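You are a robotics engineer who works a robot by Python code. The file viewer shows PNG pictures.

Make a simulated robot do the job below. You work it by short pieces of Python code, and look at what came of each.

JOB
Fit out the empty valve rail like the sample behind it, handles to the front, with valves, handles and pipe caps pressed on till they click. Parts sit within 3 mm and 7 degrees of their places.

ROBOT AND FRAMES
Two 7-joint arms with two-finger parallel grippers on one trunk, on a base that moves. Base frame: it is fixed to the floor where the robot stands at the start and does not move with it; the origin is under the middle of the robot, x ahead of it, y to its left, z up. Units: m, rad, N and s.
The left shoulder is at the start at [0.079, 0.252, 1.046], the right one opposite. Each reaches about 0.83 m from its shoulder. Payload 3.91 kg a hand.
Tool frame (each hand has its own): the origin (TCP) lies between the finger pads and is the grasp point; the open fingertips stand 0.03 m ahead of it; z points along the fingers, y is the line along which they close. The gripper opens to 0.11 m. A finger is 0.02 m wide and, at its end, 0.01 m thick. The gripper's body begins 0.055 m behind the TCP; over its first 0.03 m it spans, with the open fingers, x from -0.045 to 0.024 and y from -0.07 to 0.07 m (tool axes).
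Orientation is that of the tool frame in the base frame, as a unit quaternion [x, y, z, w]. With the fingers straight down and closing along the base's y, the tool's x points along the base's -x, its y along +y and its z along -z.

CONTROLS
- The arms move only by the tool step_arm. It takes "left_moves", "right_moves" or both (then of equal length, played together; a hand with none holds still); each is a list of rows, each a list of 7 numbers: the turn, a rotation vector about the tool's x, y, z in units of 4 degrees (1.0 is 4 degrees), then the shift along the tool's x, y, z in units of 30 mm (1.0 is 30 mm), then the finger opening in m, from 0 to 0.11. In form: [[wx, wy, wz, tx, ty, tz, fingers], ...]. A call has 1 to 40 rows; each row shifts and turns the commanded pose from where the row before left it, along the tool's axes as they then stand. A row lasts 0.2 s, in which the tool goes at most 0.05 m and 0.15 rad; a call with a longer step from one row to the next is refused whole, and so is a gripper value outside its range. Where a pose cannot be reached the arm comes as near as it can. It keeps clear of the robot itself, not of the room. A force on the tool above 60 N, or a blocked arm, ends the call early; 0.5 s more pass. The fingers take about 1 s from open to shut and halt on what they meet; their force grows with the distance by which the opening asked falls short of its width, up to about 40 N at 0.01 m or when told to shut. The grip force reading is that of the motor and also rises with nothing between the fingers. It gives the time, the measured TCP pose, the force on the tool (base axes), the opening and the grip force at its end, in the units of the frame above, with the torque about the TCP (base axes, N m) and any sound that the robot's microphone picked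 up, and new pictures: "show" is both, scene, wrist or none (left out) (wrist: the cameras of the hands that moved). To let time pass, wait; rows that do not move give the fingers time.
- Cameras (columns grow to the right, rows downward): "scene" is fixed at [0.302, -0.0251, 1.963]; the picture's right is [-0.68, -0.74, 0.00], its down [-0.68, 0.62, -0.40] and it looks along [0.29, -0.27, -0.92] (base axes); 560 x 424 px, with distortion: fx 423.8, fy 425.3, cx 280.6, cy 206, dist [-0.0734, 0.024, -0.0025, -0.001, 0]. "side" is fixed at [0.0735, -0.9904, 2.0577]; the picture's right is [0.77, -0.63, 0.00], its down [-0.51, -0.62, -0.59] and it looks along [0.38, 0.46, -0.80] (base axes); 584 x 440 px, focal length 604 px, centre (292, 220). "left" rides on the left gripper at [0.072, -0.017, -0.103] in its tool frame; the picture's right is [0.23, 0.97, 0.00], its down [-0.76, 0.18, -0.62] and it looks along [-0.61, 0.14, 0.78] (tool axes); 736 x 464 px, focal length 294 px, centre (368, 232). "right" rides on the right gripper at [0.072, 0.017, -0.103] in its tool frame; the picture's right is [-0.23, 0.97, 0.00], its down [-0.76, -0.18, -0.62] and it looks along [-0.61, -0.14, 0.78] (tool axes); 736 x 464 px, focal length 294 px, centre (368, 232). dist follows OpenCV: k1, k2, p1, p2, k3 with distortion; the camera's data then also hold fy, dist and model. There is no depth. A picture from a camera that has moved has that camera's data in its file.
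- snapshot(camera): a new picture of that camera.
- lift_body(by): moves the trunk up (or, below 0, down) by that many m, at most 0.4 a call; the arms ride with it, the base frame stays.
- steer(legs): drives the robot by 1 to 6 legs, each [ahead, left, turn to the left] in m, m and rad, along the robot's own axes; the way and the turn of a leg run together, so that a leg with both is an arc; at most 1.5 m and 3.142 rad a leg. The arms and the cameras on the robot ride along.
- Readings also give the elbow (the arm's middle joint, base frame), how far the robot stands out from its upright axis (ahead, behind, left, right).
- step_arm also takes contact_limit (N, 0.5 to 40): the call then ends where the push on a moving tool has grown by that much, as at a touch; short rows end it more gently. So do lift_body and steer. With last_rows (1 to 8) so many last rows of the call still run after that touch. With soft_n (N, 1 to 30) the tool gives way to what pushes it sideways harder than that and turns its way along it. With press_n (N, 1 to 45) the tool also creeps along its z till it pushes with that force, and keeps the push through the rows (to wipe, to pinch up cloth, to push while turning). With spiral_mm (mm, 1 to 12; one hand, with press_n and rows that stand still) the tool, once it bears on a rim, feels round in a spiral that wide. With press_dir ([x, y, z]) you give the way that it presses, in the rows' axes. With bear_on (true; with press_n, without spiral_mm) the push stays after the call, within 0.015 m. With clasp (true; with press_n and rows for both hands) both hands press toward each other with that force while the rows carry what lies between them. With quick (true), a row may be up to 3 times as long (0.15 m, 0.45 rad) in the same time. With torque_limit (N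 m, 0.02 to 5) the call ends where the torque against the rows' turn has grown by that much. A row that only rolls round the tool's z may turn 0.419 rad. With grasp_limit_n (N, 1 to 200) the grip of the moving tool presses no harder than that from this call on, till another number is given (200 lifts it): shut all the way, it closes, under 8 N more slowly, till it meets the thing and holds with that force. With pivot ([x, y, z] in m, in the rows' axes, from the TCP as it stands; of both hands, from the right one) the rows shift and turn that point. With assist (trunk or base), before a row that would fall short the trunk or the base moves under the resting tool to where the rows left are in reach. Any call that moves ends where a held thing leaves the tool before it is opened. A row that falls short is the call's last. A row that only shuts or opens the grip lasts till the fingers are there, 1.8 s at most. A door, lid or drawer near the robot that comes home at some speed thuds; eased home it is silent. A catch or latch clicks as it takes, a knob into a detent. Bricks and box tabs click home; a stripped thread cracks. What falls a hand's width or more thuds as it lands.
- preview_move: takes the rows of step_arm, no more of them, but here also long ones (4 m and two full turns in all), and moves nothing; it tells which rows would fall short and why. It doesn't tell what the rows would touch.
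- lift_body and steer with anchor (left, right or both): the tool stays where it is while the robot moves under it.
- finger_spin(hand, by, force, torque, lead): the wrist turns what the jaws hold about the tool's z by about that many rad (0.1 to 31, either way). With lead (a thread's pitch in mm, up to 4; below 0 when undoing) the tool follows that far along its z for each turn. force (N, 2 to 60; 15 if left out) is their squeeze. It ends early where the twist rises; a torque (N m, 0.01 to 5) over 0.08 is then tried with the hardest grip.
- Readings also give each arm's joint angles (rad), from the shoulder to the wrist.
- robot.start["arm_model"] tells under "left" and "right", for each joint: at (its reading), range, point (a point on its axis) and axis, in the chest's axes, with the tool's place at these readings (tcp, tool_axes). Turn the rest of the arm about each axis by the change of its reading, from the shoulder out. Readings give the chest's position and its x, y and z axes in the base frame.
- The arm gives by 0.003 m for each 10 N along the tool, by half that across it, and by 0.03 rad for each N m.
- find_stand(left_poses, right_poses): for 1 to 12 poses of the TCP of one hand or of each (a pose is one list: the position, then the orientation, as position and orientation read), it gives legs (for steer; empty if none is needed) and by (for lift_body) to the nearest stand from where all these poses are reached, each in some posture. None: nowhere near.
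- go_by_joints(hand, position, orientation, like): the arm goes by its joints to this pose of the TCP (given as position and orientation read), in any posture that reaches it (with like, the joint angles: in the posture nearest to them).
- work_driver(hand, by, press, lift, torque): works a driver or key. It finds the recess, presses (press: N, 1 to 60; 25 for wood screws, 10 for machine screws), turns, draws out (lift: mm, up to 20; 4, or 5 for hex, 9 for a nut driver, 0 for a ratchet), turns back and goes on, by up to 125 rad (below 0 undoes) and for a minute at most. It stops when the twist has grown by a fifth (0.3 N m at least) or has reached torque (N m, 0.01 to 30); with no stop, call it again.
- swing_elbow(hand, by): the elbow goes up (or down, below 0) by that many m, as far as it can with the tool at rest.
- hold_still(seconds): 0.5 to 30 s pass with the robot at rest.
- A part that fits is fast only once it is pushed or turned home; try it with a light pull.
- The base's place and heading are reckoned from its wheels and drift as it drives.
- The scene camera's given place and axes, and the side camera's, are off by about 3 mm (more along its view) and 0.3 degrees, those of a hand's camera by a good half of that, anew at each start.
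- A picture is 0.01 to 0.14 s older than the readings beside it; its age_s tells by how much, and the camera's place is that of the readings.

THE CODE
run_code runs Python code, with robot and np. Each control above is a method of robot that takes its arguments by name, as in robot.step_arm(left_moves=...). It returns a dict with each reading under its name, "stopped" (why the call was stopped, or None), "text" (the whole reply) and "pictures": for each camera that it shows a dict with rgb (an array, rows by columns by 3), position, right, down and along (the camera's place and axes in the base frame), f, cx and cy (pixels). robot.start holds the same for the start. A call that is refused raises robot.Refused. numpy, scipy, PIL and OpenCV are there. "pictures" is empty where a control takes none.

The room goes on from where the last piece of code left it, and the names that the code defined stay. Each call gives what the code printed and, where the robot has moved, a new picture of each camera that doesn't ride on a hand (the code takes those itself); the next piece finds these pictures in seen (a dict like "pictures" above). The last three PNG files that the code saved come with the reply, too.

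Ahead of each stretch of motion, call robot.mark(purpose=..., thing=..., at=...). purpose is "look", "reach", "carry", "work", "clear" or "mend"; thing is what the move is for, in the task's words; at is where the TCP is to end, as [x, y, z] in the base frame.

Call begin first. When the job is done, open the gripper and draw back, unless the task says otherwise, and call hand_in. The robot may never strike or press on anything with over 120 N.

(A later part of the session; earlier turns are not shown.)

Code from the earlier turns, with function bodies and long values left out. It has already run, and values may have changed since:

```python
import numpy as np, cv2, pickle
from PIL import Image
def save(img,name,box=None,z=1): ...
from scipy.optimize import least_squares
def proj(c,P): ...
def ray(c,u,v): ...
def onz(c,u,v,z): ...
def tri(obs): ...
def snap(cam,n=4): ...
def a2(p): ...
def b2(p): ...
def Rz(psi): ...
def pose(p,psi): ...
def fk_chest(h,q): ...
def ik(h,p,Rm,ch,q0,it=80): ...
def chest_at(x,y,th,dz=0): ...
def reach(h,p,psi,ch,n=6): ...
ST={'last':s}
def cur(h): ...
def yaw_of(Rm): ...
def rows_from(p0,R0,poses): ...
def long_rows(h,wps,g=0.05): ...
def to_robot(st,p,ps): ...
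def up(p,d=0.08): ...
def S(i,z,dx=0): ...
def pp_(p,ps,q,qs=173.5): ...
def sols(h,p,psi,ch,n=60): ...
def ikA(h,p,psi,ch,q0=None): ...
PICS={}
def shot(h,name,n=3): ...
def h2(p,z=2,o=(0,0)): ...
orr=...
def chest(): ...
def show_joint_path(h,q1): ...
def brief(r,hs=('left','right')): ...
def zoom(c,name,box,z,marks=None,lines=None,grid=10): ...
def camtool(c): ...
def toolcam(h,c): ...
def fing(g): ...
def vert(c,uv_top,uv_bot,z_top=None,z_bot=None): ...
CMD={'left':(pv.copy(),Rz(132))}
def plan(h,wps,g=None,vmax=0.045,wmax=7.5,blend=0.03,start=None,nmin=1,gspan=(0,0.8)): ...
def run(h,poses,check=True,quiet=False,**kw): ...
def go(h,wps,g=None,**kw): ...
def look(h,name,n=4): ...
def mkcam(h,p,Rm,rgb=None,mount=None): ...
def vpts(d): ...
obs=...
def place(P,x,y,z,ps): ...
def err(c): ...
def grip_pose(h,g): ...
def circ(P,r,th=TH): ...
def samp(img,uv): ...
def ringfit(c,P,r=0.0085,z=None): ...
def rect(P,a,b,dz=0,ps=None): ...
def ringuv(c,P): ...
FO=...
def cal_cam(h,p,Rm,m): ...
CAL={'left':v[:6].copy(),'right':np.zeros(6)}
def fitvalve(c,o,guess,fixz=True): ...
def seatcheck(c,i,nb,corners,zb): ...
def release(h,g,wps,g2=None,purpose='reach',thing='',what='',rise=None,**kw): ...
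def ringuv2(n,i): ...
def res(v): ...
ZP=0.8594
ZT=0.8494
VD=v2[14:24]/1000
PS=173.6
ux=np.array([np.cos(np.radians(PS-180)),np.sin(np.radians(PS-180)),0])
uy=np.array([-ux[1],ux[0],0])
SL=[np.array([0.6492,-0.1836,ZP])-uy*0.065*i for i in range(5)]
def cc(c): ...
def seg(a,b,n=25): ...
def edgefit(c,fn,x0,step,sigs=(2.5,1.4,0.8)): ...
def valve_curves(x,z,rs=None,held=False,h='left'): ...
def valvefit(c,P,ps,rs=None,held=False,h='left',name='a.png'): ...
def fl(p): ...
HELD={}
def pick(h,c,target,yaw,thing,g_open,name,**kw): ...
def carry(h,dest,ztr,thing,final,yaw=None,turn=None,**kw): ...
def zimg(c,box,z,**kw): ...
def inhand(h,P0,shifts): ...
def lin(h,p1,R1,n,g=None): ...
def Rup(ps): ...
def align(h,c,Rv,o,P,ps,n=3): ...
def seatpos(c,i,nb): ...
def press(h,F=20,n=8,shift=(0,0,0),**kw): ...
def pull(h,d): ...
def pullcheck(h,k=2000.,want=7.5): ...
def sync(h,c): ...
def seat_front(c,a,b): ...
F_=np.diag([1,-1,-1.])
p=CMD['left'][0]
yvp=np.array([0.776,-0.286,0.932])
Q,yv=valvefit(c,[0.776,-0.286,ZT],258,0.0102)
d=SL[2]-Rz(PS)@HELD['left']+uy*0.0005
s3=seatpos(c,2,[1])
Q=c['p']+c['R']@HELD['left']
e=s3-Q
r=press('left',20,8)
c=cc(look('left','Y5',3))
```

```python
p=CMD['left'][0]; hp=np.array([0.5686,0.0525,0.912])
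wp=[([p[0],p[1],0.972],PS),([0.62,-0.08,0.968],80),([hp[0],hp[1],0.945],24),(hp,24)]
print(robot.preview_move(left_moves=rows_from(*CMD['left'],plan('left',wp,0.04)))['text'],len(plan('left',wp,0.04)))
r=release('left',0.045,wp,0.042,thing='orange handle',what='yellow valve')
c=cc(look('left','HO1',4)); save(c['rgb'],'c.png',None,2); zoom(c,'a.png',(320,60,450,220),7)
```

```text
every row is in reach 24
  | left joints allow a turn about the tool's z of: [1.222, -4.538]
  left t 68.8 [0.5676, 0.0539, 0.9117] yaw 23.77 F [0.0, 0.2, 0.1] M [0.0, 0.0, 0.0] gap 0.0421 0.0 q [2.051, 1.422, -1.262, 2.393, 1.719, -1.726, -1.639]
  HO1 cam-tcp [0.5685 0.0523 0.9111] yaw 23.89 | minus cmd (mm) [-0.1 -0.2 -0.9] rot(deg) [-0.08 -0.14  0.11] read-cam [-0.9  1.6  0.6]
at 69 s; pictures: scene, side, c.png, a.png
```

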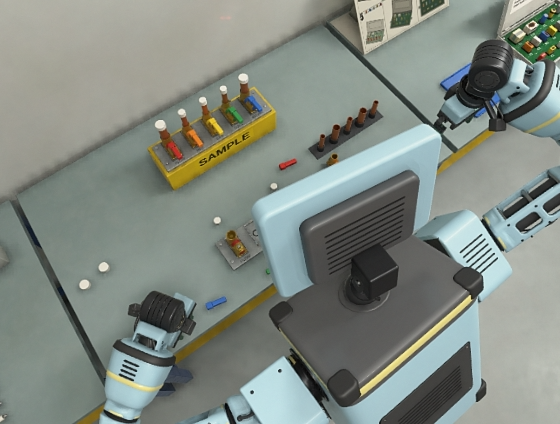

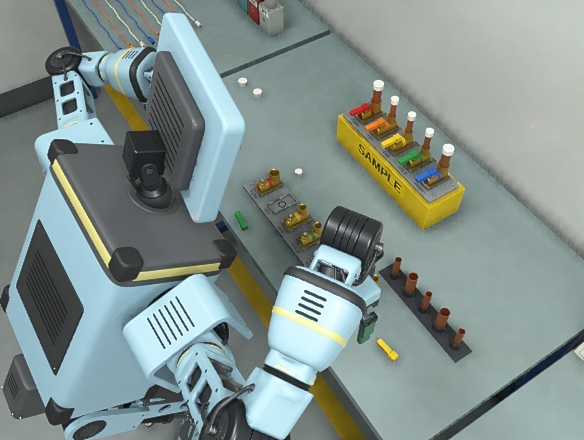

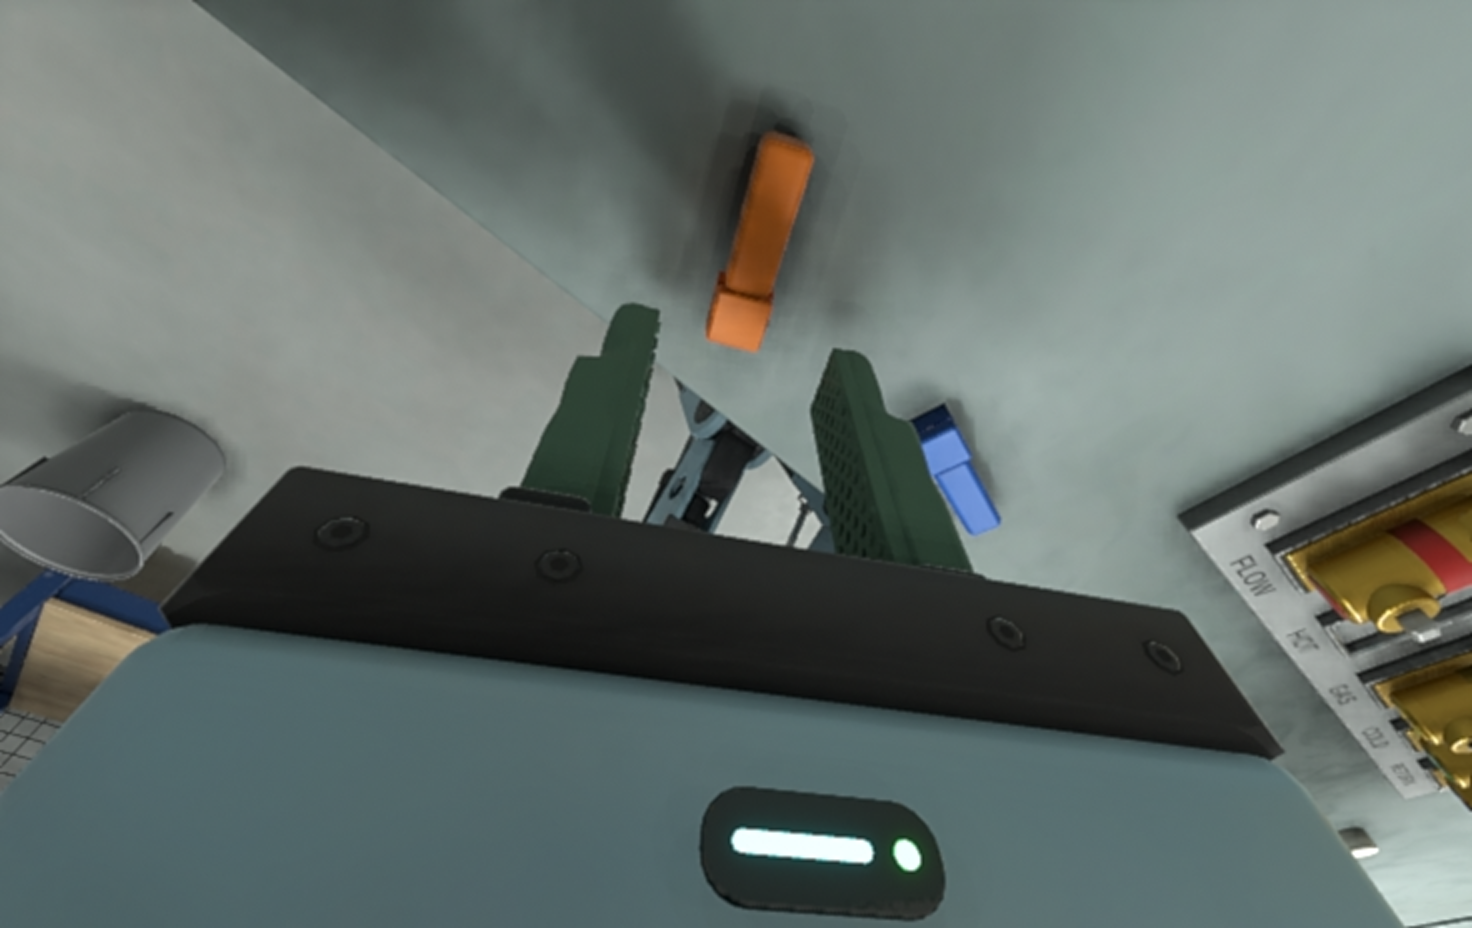

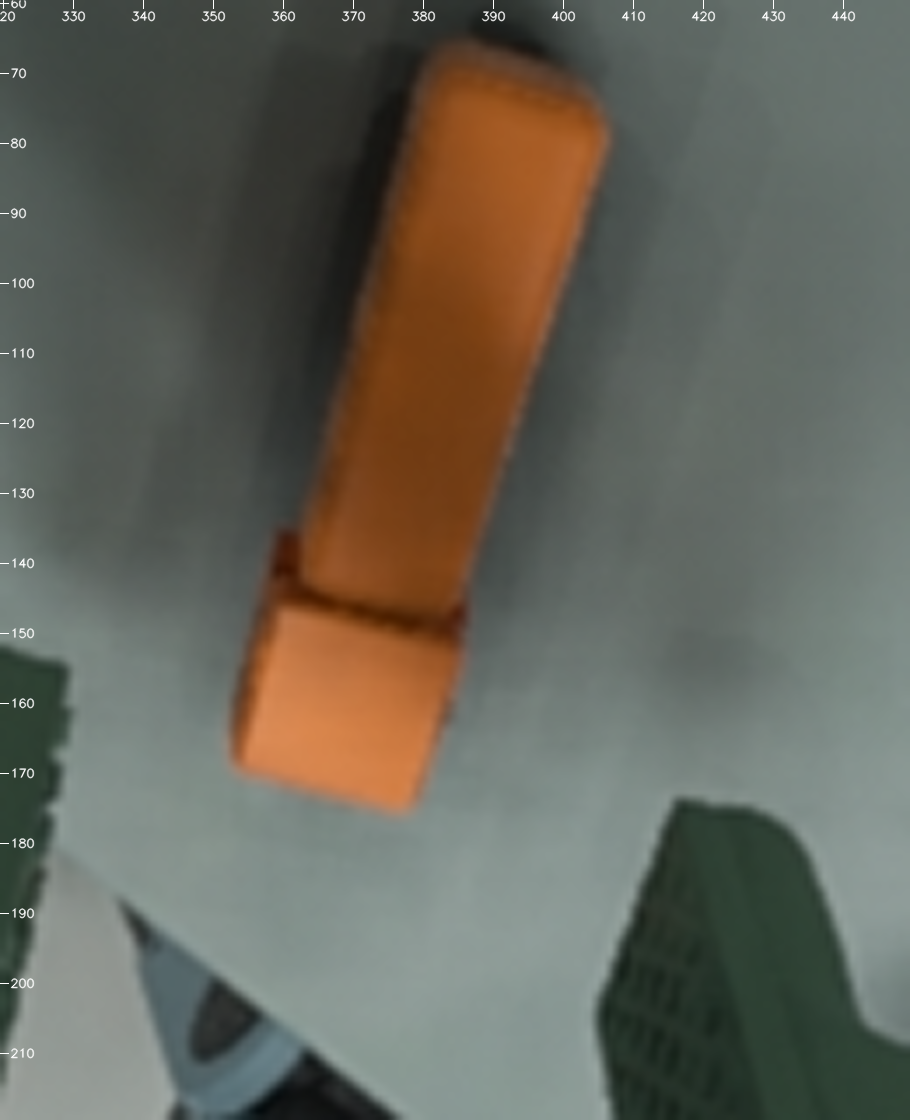

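```python
c=cc(PICS['B3']); V=vpts(VD)
o=dict(A=(127.3,100),B=(191,118),D=(190,210),disc=(143.5,118.5),stem=(118,163),sock=(120,227.5))
f=lambda x:np.concatenate([proj(c,place(V[k],x[0]/1000,x[1]/1000,ZT,x[2]))[0]-uv for k,uv in o.items()])
r_=least_squares(f,[637,-562,168]); print(r_.x,r_.fun.round(1))
ov=np.array([r_.x[0]/1000,r_.x[1]/1000,0.96]); oy=r_.x[2]
ch=chest(); q1,m=ikA('right',ov,oy,ch); print(q1,m); show_joint_path('right',q1)
```

```text
[ 636.8551 -560.8298  166.4978] [-1.  -1.4 -2.9  1.3 -1.2  1.2  3.1 -0.  -0.5 -0.1  2.  -0.9]
[ 2.4814  0.9255 -1.6825  1.9129  1.811  -1.6504  1.1151] 0.3567747722745793
0.0 [ 0.4354 -0.6732  1.1866] [ 0. -0. -1.] elbow [ 0.17 -0.77  1.25]
0.12 [ 0.4358 -0.7189  1.1489] [ 0.06  0.14 -0.99] elbow [ 0.15 -0.8   1.19]
0.25 [ 0.4506 -0.7419  1.1019] [ 0.1   0.26 -0.96] elbow [ 0.16 -0.82  1.14]
0.38 [ 0.4797 -0.7403  1.0554] [ 0.1   0.36 -0.93] elbow [ 0.19 -0.84  1.09]
0.5 [ 0.5178 -0.7166  1.0171] [ 0.07  0.41 -0.91] elbow [ 0.23 -0.84  1.06]
0.62 [ 0.5569 -0.677   0.9901] [ 0.02  0.4  -0.92] elbow [ 0.28 -0.84  1.05]
0.75 [ 0.5908 -0.6308  0.9734] [-0.02  0.33 -0.94] elbow [ 0.34 -0.83  1.05]
0.88 [ 0.6168 -0.5888  0.9638] [-0.03  0.19 -0.98] elbow [ 0.38 -0.81  1.08]
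1.0 [ 0.6369 -0.5608  0.96  ] [ 0.  0. -1.] elbow [ 0.42 -0.78  1.12]
at 69 s; pictures: none, as the robot has not moved
```

```python
ov[2]=0.955; oy=167
robot.mark(purpose='reach',thing='orange valve',at=fl(ov))
P=pose(ov,oy)
r=robot.go_by_joints(hand='right',position=P[:3],orientation=P[3:],like=[float(x) for x in q1]); ST['last']=r; brief(r)
CMD['right']=(ov.copy(),Rz(oy))
c=cc(look('right','O1',6)); save(c['rgb'],'c.png',None,2)
ims=[zimg(c,(240,178,280,238),9,grid=5),zimg(c,(462,128,502,188),9,grid=5)]
Image.fromarray(np.clip(np.hstack(ims).astype(float)*1.4,0,255).astype(np.uint8)).save('b.png')
zoom(c,'a.png',(300,55,420,215),7)
```

```text
left t 73.1 [0.5677, 0.0536, 0.9117] yaw 23.90 F [0.0, 0.1, -0.3] M [-0.03, -0.03, -0.01] gap 0.0421 0.0 q [2.051, 1.419, -1.251, 2.393, 1.726, -1.731, -1.635]
  right t 73.1 [0.6378, -0.5602, 0.9559] yaw 167.14 F [-0.7, 0.6, 0.1] M [0.02, -0.01, 0.01] gap 0.11 0.0 q [2.407, 0.935, -1.593, 1.918, 1.782, -1.691, 1.114]
  O1 cam-tcp [ 0.6361 -0.5617  0.9561] yaw 166.99 | minus cmd (mm) [-0.7 -0.8  1.1] rot(deg) [-0.16  0.09  0.01] read-cam [ 1.7  1.5 -0.2]
at 73 s; pictures: scene, side, t.png, b.png, a.png
```

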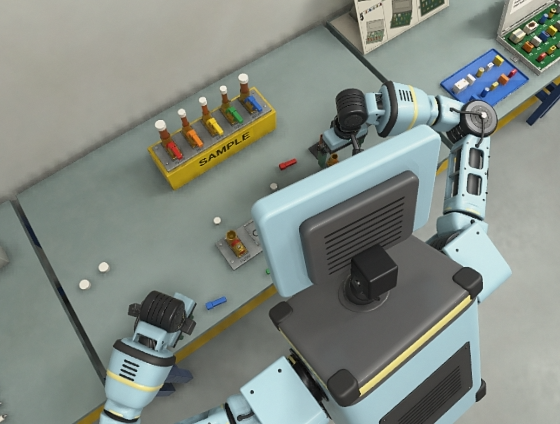

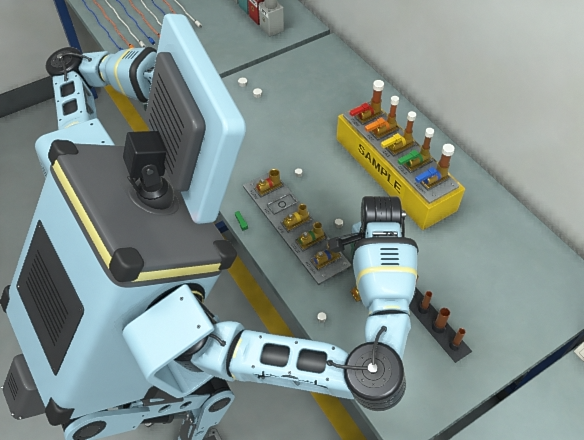

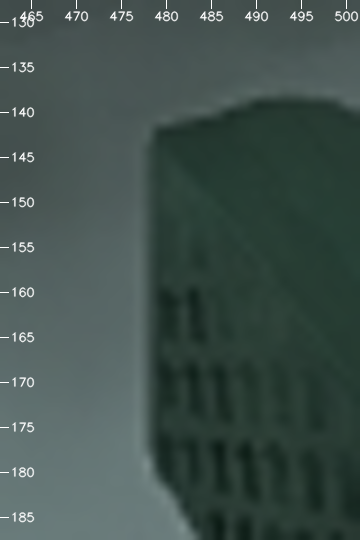

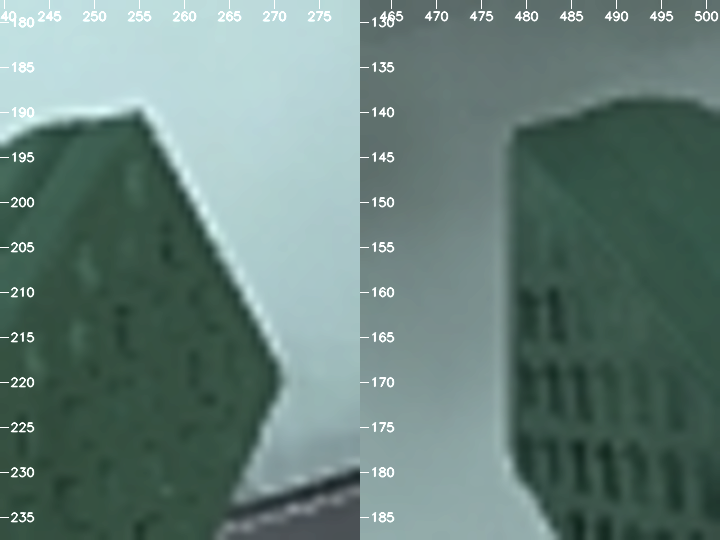

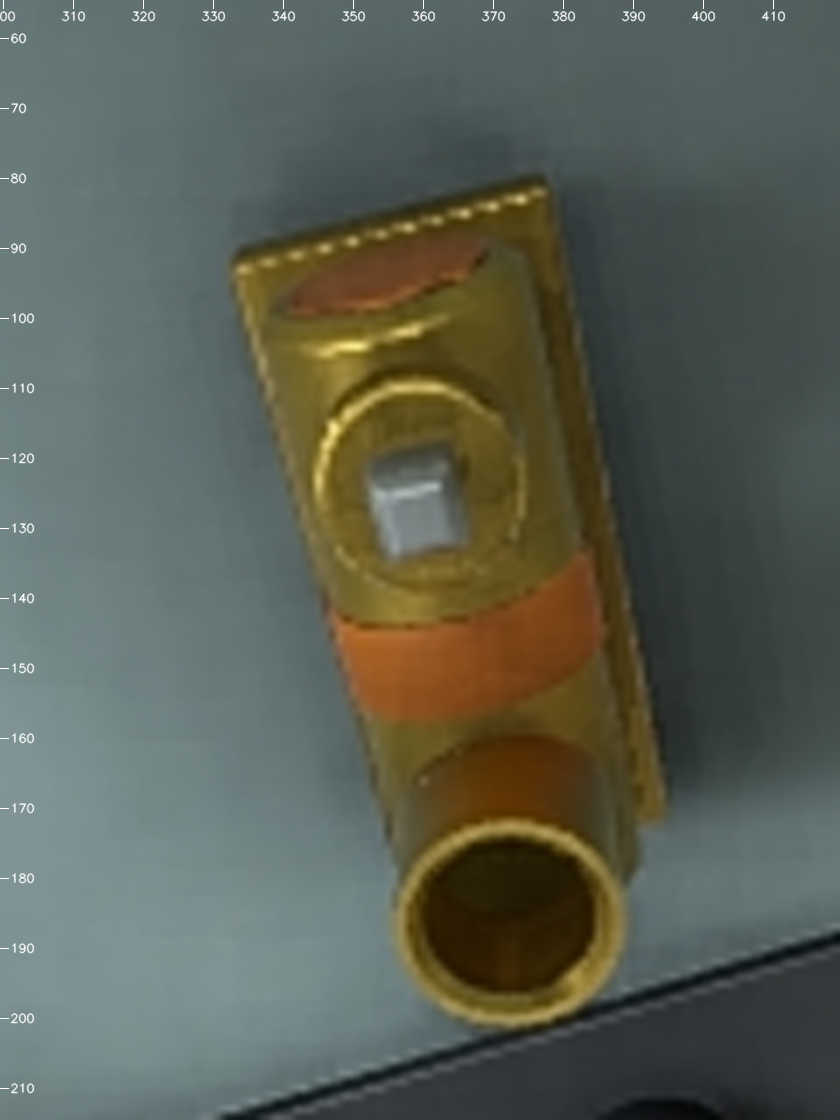

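```python
FO['right']=[(.110,-1,1,(255.3,189.7)),(.110,-1,-1,(271.1,219.8)),(.110,1,1,(478.1,142.3)),(.110,1,-1,(478,178.7))]
cr=PICS['R0']; ROr=[('R0',i,proj(cr,ringfit(cr,onz(cr,*h2(orr['s%d'%(i+1)]),ZP))[0])[0]) for i in (1,2,3,4)]
VOr={'O1':dict(A=(332.7,93),B=(378.2,82),D=(394.8,171.5),Ab=(333.3,90.2),Bb=(377,79.3),disc=(355,94),boss=(359.4,124),stem=(359.3,129.5),sock=(372.3,186.3)),'R0':obs[4][1]}
def res(v):
    m=v[:6]; vp=v[6:9]; nz=v[9:15].reshape(2,3); C={}
    for k,n in enumerate(['R0','O1']):
        p,Rm=camtool(PICS[n]); p=(p+PICS[n]['tcp'])/2; C[n]=cal_cam('right',p+nz[k]/1000,Rm,m)
    out=list(m[:3]/1.7)+list(m[3:]/.17)+list(nz.ravel()/.7)+list((vp-[636.9,-560.8,166.8])/[1.5,1.5,1.5])
    tc=cal_cam('right',np.zeros(3),np.eye(3),m)
    for g,sy,sx,uv in FO['right']: out+=list((proj(tc,[sx*.00977,sy*(g/2+.00075),.03012])[0]-uv)/.4)
    for n,i,uv in ROr: out+=list((proj(C[n],SL[i])[0]-uv)/.4)
    for k,uv in VOr['O1'].items(): out+=list((proj(C['O1'],place(V[k],vp[0]/1000,vp[1]/1000,ZT,vp[2]))[0]-uv)/.5)
    for k,uv in VOr['R0'].items(): out+=list((proj(C['R0'],place(V[k],.7762,-.2858,ZT,256.6))[0]-uv)/.9)
    return np.array(out)
B=least_squares(res,np.r_[np.zeros(6),636.9,-560.8,166.8,np.zeros(6)]); sd=np.sqrt(np.diag(np.linalg.inv(B.jac.T@B.jac)))
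print(B.x.round(2),sd[:6].round(2),np.sqrt(np.mean(B.fun**2))); print(B.fun.round(1))
CAL['right']=B.x[:6].copy()
c=cc(PICS['O1']); Q,yv=valvefit(c,[B.x[6]/1000,B.x[7]/1000,ZT],B.x[8],0.0104,h='right'); save(c['rgb'],'c.png',None,2)
```

```text
[  -0.55    1.18    1.62    0.02    0.07    0.01  637.28 -560.72  166.72   -0.13    0.26   -0.07   -0.08   -0.02   -0.44] [0.27 0.24 0.26 0.07 0.09 0.06] 0.5384100995592628
[-0.3  0.7  1.   0.1  0.4  0.  -0.2  0.4 -0.1 -0.1 -0.  -0.6  0.3  0.1 -0.1 -0.4  0.2  0.6 -0.2 -0.1 -0.7  0.   0.9  0.2 -0.2  0.3 -0.1  0.3 -0.
  0.4  0.1 -0.   0.1 -1.2 -0.3 -0.6  0.3  0.7  0.4  0.6  0.3  0.   0.5  0.2  0.2 -0.2 -1.4  0.4 -0.2  0.4 -0.  -0.1 -0.1 -0.5  0.2 -1.6  0.2 -0.3
  0.2 -0.6 -0.2 -0.5 -0.7  1.  -0.5  1.1  1.  -1.3 -0.2]
  valve [ 0.6381 -0.561   0.8494] yaw 166.97 score 4.34 in tool [ -1.29  -0.15 106.62]
at 73 s; pictures: a.png, c.png
```

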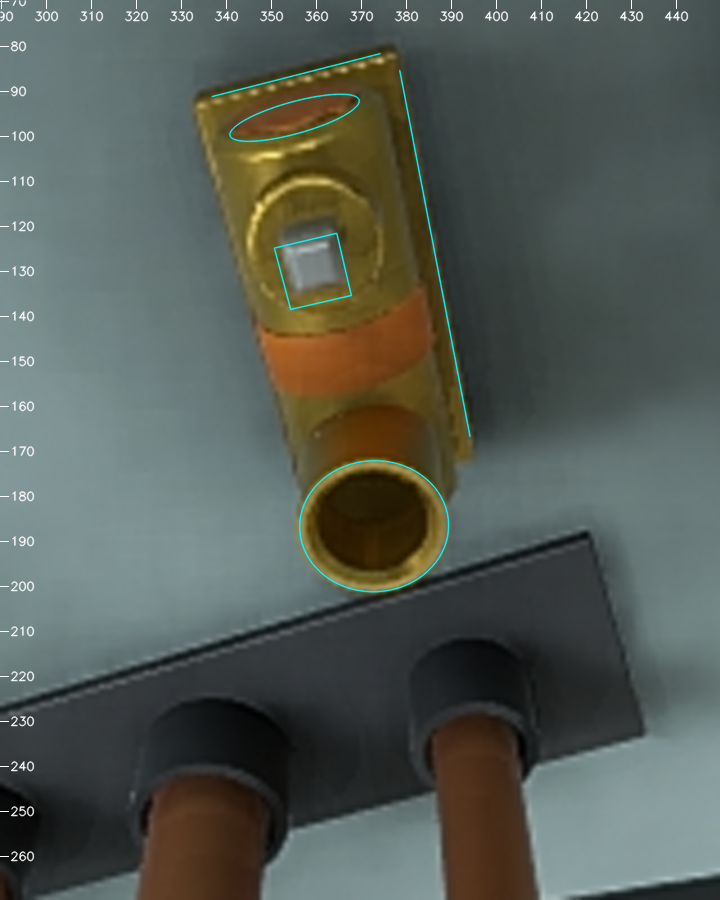

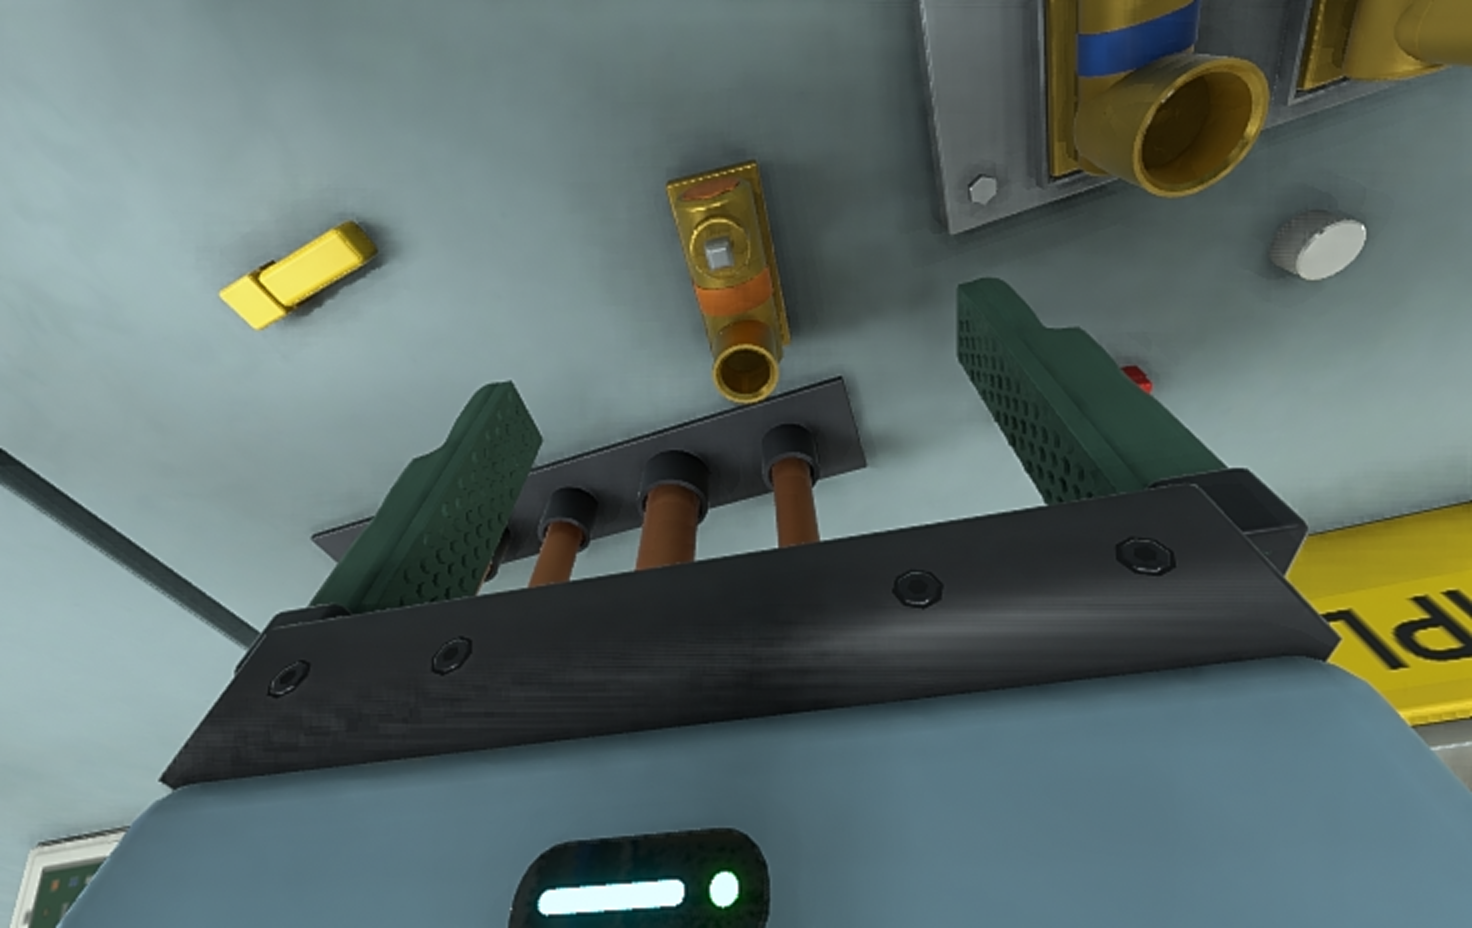

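```python
sync('right',c)
def pick(h,c,target,yaw,thing,g_open,name,nmin=4,**kw):
    t=CMD[h][0]+(np.array(target)-c['p'])
    y=yaw_of(CMD[h][1])+((yaw-yaw_of(c['R'])+180)%360-180)
    robot.mark(purpose='reach',thing=thing,at=fl(target))
    ps=plan(h,[(t,y)],g_open,nmin=nmin); ps.append((ps[-1][0],ps[-1][1],0.0)); run(h,ps,**kw)
    return cc(look(h,name,4))
c=pick('right',c,[0.6374,-0.5607,0.8875],166.7,'orange valve',0.045,'O2',nmin=6)
Q,_=valvefit(c,np.r_[c['p'][:2],ZT],yaw_of(c['R']),held=True,h='right',name='b.png'); HELD['right']=c['R'].T@(Q-c['p'])
d=SL[1]-Rz(PS)@HELD['right']
carry('right',d+[0,0,0.011],0.968,'orange valve',d)
c=cc(look('right','O3',4)); save(c['rgb'],'c.png',None,2)
Image.fromarray(np.hstack([zimg(PICS['O2'],(305,85,400,272),6),zimg(PICS['O3'],(305,85,400,272),6)])).save('a.png')
```

```text
| right joints allow a turn about the tool's z of: [1.745, -4.014]
  right t 75.3 [0.637, -0.5595, 0.8845] yaw 166.67 F [0.6, -0.2, 0.1] M [-0.01, 0.01, -0.01] gap 0.0297 39.9 q [2.316, 0.948, -1.693, 1.958, 1.67, -1.55, 1.129]
  O2 cam-tcp [ 0.6367 -0.5597  0.8871] yaw 166.56 | minus cmd (mm) [-0.7  1.  -0.4] rot(deg) [-0.    0.21  0.16] read-cam [ 0.3  0.2 -2.6]
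  valve [ 0.6367 -0.5594  0.8494] yaw 166.56 score 3.42 in tool [ 0.07  0.19 36.42]
  | right joints allow a turn about the tool's z of: [1.92, -4.538]
  right t 78.2 [0.6405, -0.2487, 0.9052] yaw 173.58 F [-0.4, 0.7, -2.5] M [-0.02, -0.01, 0.03] gap 0.0231 40.4 q [2.33, 0.103, -1.641, 1.628, 1.749, -1.508, 1.522]
  O3 cam-tcp [ 0.6408 -0.2489  0.9084] yaw 173.42 | minus cmd (mm) [-1.2 -0.5  1.6] rot(deg) [-0.11 -0.13  0.18] read-cam [-0.3  0.2 -3.2]
at 78 s; pictures: scene, side, c.png, t.png, a.png
```

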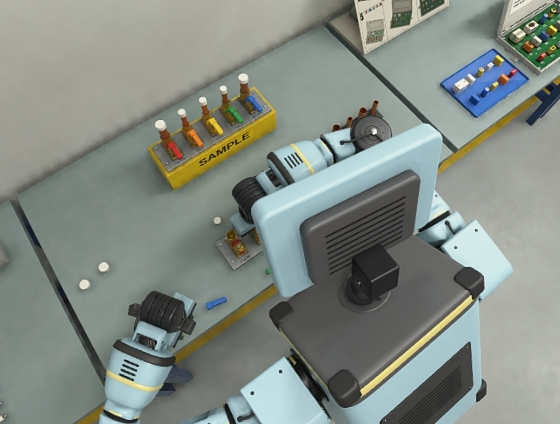

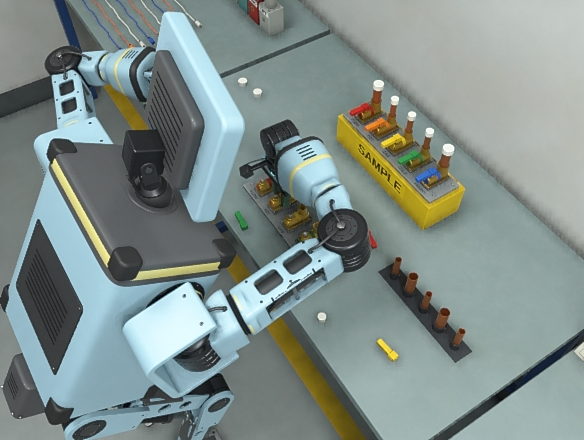

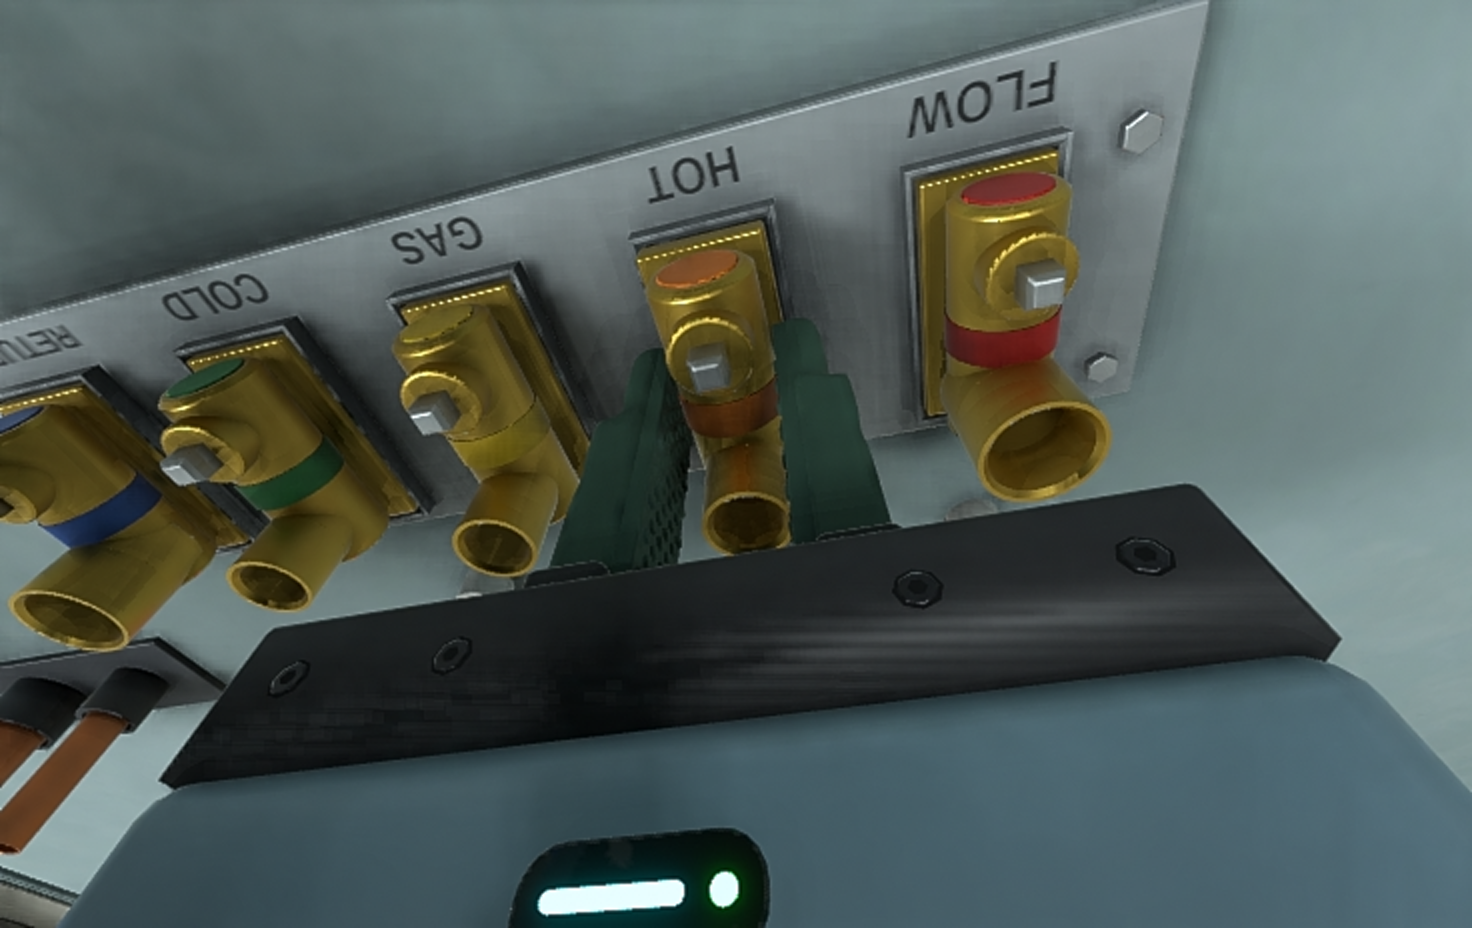

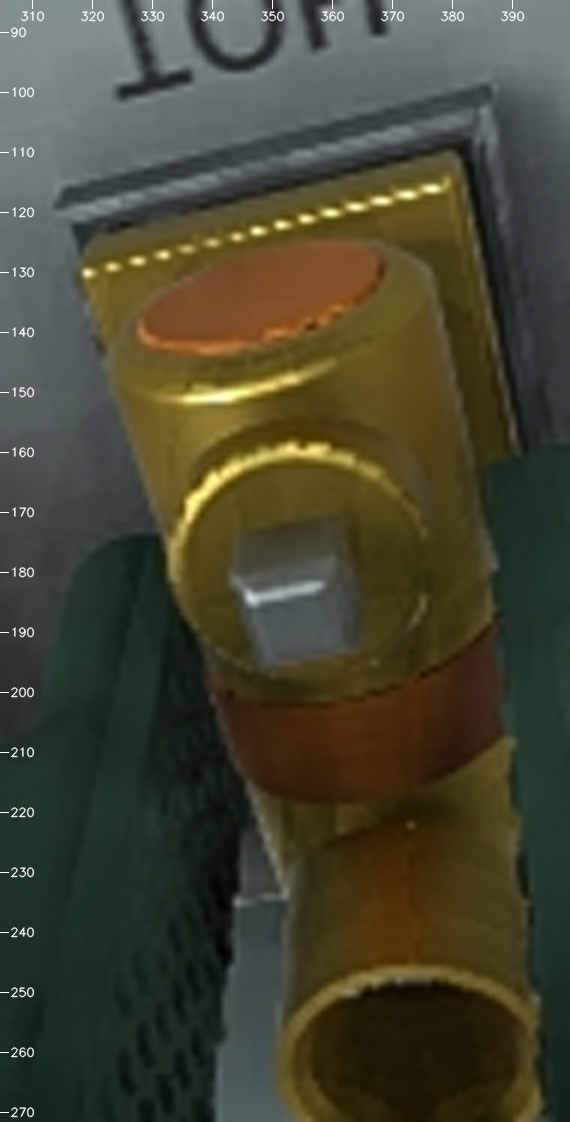

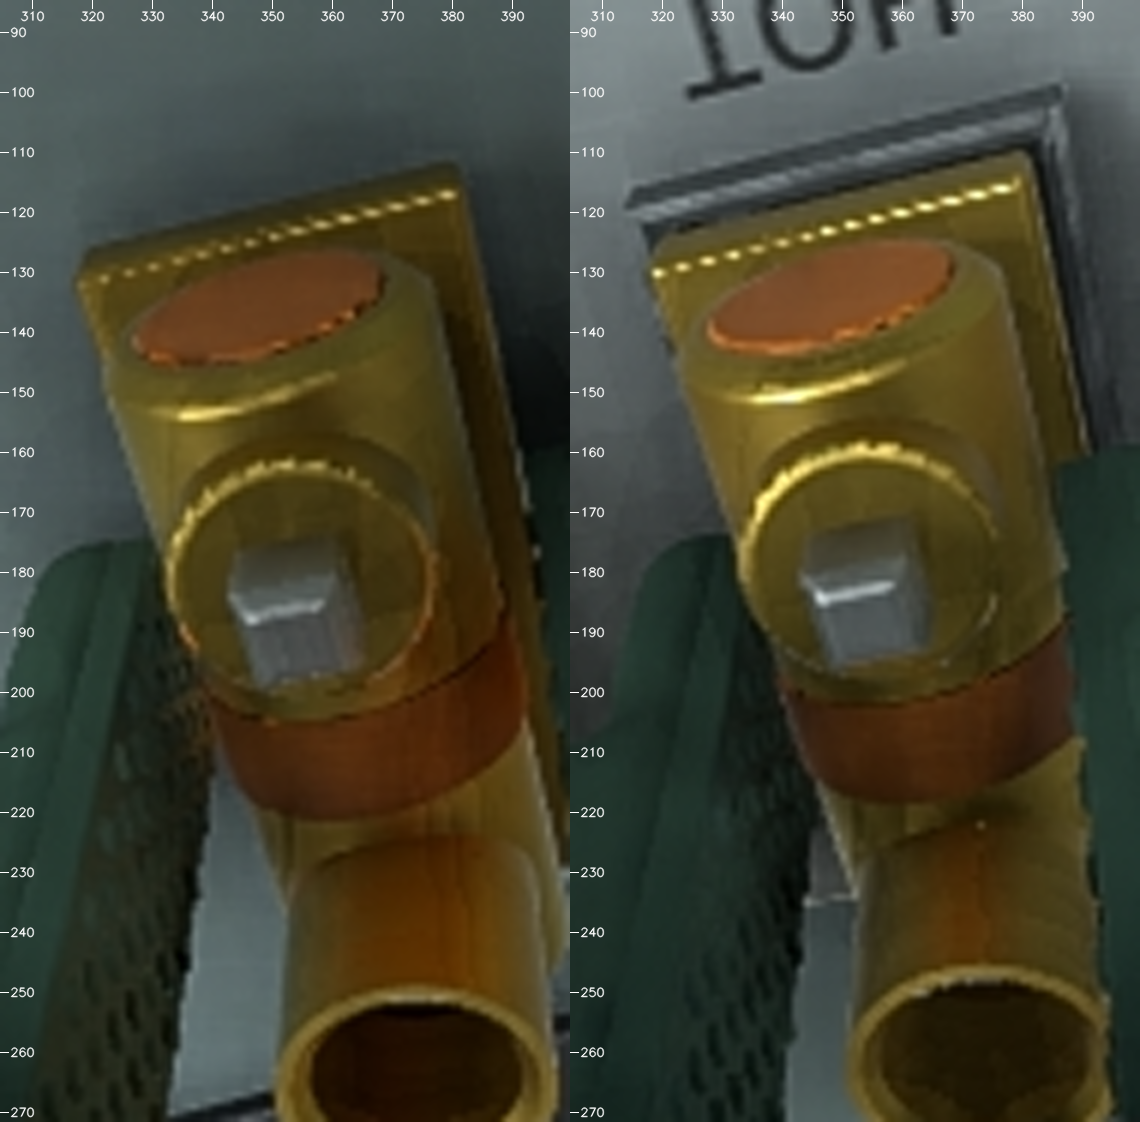

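```python
Rv,o=inhand('right',HELD['right'],dict(A=(.5,-1.5),B=(-.3,-1.5),disc=(0,-2),boss=(0,-3),stem=(0,-3),sock=(-1,-3.7))); print(o*1000)
s2=seat_front(c,(314.5,115.8),(387,98.2)); Q=c['p']+c['R']@o; e=s2-Q; print(s2,'to seat',(e@ux*1000).round(2),(e@uy*1000).round(2),-e[2])
for dz in (0,-.001,-.002):
    c_=dict(c); c_['position']=c['position']+[0,0,dz]; a=seat_front(c_,(314.5,115.8),(387,98.2)); print(dz,(a-s2)@ux,(a-s2)@uy)
Q2,_=valvefit(c,Q,yaw_of(c['R']),held=True,h='right',name='b.png')
```

```text
slip mm [ 0.01 -0.2   2.19] rot deg [ 0.05 -0.23  0.24] res 0.71
[ 0.0044 -0.032  38.6091]
  seat width 36.3
[ 0.6423 -0.2484  0.8594] to seat 1.47 0.52 0.008808033719493236
  seat width 36.3
0 0.0 0.0
  seat width 36.0
-0.001 -0.0002575373926115892 0.00011865174150398045
  seat width 35.8
-0.002 -0.000515074785223399 0.00023730348300793615
  valve [ 0.6407 -0.2484  0.8682] yaw 173.42 score 4.11 in tool [ 0.11  0.26 38.61]
at 78 s; pictures: b.png
```

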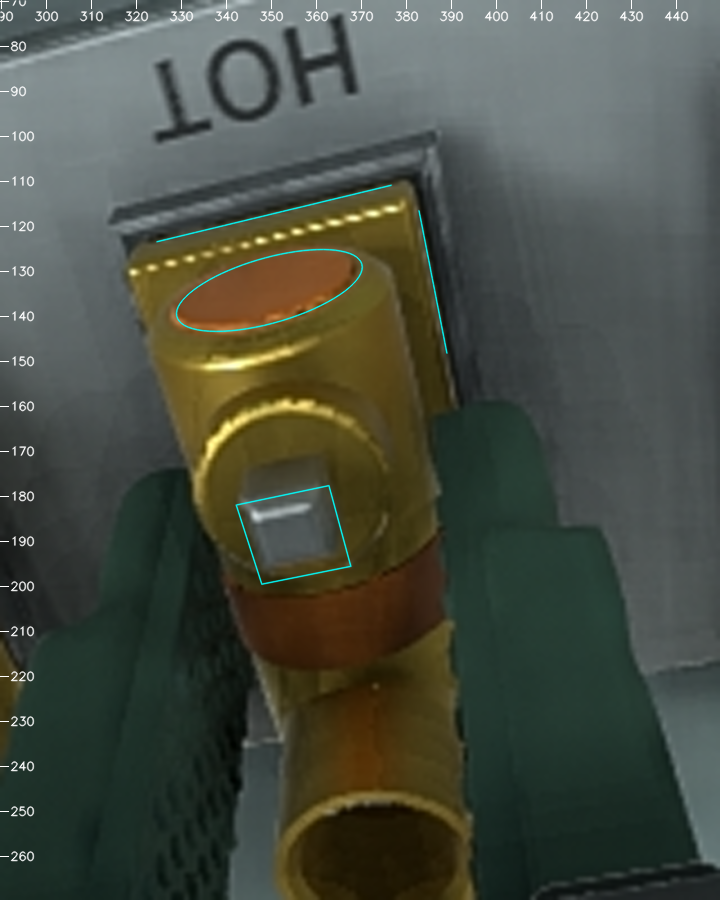

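```python
r=go('right',[(CMD['right'][0]+ux*0.0012+uy*0.0004-[0,0,0.002],PS+0.1)],nmin=1)
robot.mark(purpose='work',thing='orange valve',at=fl(CMD['right'][0]-[0,0,.0065]))
r=press('right',20,8)
c=cc(look('right','O5',3)); zoom(c,'a.png',(305,85,400,272),5)
if 'snap' in str(r.get('heard')): print(pullcheck('right',2150,7.5))
```

```text
| right joints allow a turn about the tool's z of: [1.92, -4.538]
  right t 78.6 [0.6421, -0.2486, 0.9057] yaw 173.58 F [-0.5, 0.6, -3.4] M [0.0, -0.01, -0.01] gap 0.0231 39.4 q [2.327, 0.101, -1.642, 1.623, 1.745, -1.508, 1.517]
  | right joints allow a turn about the tool's z of: [1.92, -4.538] / heard: snap
  right t 80.4 [0.6413, -0.2479, 0.8966] yaw 173.58 F [-0.2, -2.7, 18.3] M [-0.1, 0.17, 0.05] gap 0.0231 40.5 q [2.313, 0.099, -1.648, 1.621, 1.733, -1.501, 1.517]
  O5 cam-tcp [ 0.642  -0.2483  0.8992] yaw 173.33 | minus cmd (mm) [-1.3 -0.2 -5.7] rot(deg) [-0.07 -0.07  0.37] read-cam [-0.7  0.4 -2.6]
  | right joints allow a turn about the tool's z of: [1.92, -4.538]
  right t 81.5 [0.6413, -0.2479, 0.8966] yaw 173.58 F [-1.4, 1.1, -12.1] M [0.06, 0.03, -0.02] gap 0.0231 40.0 q [2.313, 0.101, -1.644, 1.628, 1.731, -1.504, 1.522]
  mean force [-0.45, 0.99, -9.98]
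(-9.98, 0.0)
at 82 s; pictures: scene, side, a.png
```

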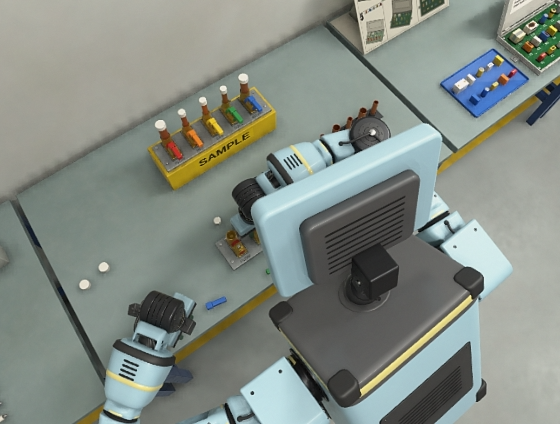

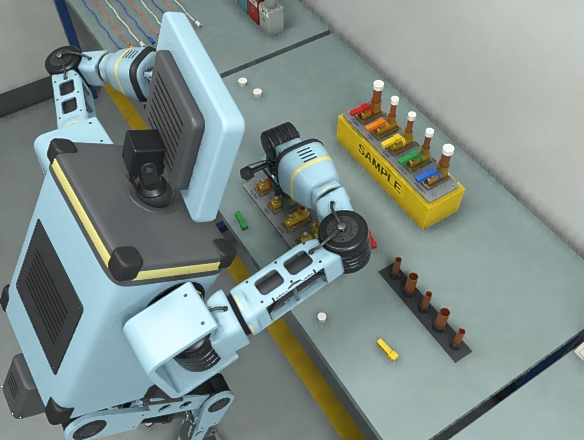

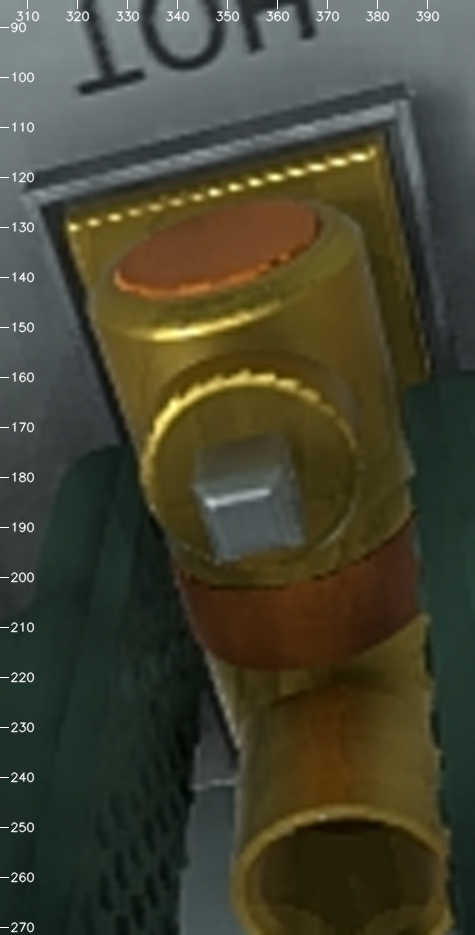

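```python
def zimg(c,box,z,**kw): return zoom(c,None,box,z,**kw)
import inspect
def zoom(c,name,box,z,marks=None,lines=None,grid=10,gain=1):
    img=cv2.resize(np.ascontiguousarray(c['rgb'][box[1]:box[3],box[0]:box[2]]),None,fx=z,fy=z,interpolation=cv2.INTER_CUBIC)
    if gain!=1: img=np.clip(img*float(gain),0,255).astype(np.uint8)
    f=lambda uv:(np.array(uv,float)-box[:2]+.5)*z-.5
    if grid:
        for u in range(-(-box[0]//grid)*grid,box[2],grid):
            x=int(f((u,0))[0]); cv2.line(img,(x,0),(x,8),(255,255,255),1); cv2.putText(img,str(u),(x-12,20),0,0.4,(255,255,255),1,cv2.LINE_AA)
        for v_ in range(-(-box[1]//grid)*grid,box[3],grid):
            y=int(f((0,v_))[1]); cv2.line(img,(0,y),(8,y),(255,255,255),1); cv2.putText(img,str(v_),(10,y+4),0,0.4,(255,255,255),1,cv2.LINE_AA)
    for L_ in (lines or []):
        cv2.polylines(img,[np.round(f(proj(c,L_))*16).astype(np.int32)],False,(0,255,255),1,cv2.LINE_AA,4)
    for P in (marks or []):
        x,y=f(proj(c,P)[0]); cv2.drawMarker(img,(int(round(x)),int(round(y))),(255,0,255),cv2.MARKER_CROSS,12,1)
    if name: Image.fromarray(img).save(name)
    return img
p=CMD['right'][0]; hp=np.array([0.7453,-0.4443,0.912])
r=release('right',0.045,[([p[0],p[1],0.972],PS),([hp[0],hp[1],0.95],256),(hp,256)],0.042,thing='red handle',what='orange valve')
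c=cc(look('right','HR1',4)); zoom(c,'a.png',(290,60,420,220),6)
Image.fromarray(np.hstack([zimg(PICS['Y1'],(635,190,730,270),8,gain=1.4),zimg(PICS['O1'],(100,95,195,175),8)])).save('b.png')
Image.fromarray(np.hstack([zimg(PICS['HO1'],(445,190,510,275),8,gain=1.4),zimg(PICS['L4'],(636,0,736,85),8,gain=1.3)])).save('c.png')
```

```text
| right joints allow a turn about the tool's z of: [3.491, -2.443]
  right t 86.4 [0.7462, -0.4462, 0.9122] yaw 255.87 F [0.3, 0.3, 0.0] M [-0.03, -0.03, -0.03] gap 0.0421 0.0 q [2.243, 0.473, -1.56, 1.461, 1.653, -1.632, -0.442]
  HR1 cam-tcp [ 0.7445 -0.4452  0.913 ] yaw 255.94 | minus cmd (mm) [-0.8 -0.9  1. ] rot(deg) [-0.12 -0.18  0.06] read-cam [ 1.7 -1.  -0.8]
at 86 s; pictures: scene, side, a.png, b.png, c.png
```

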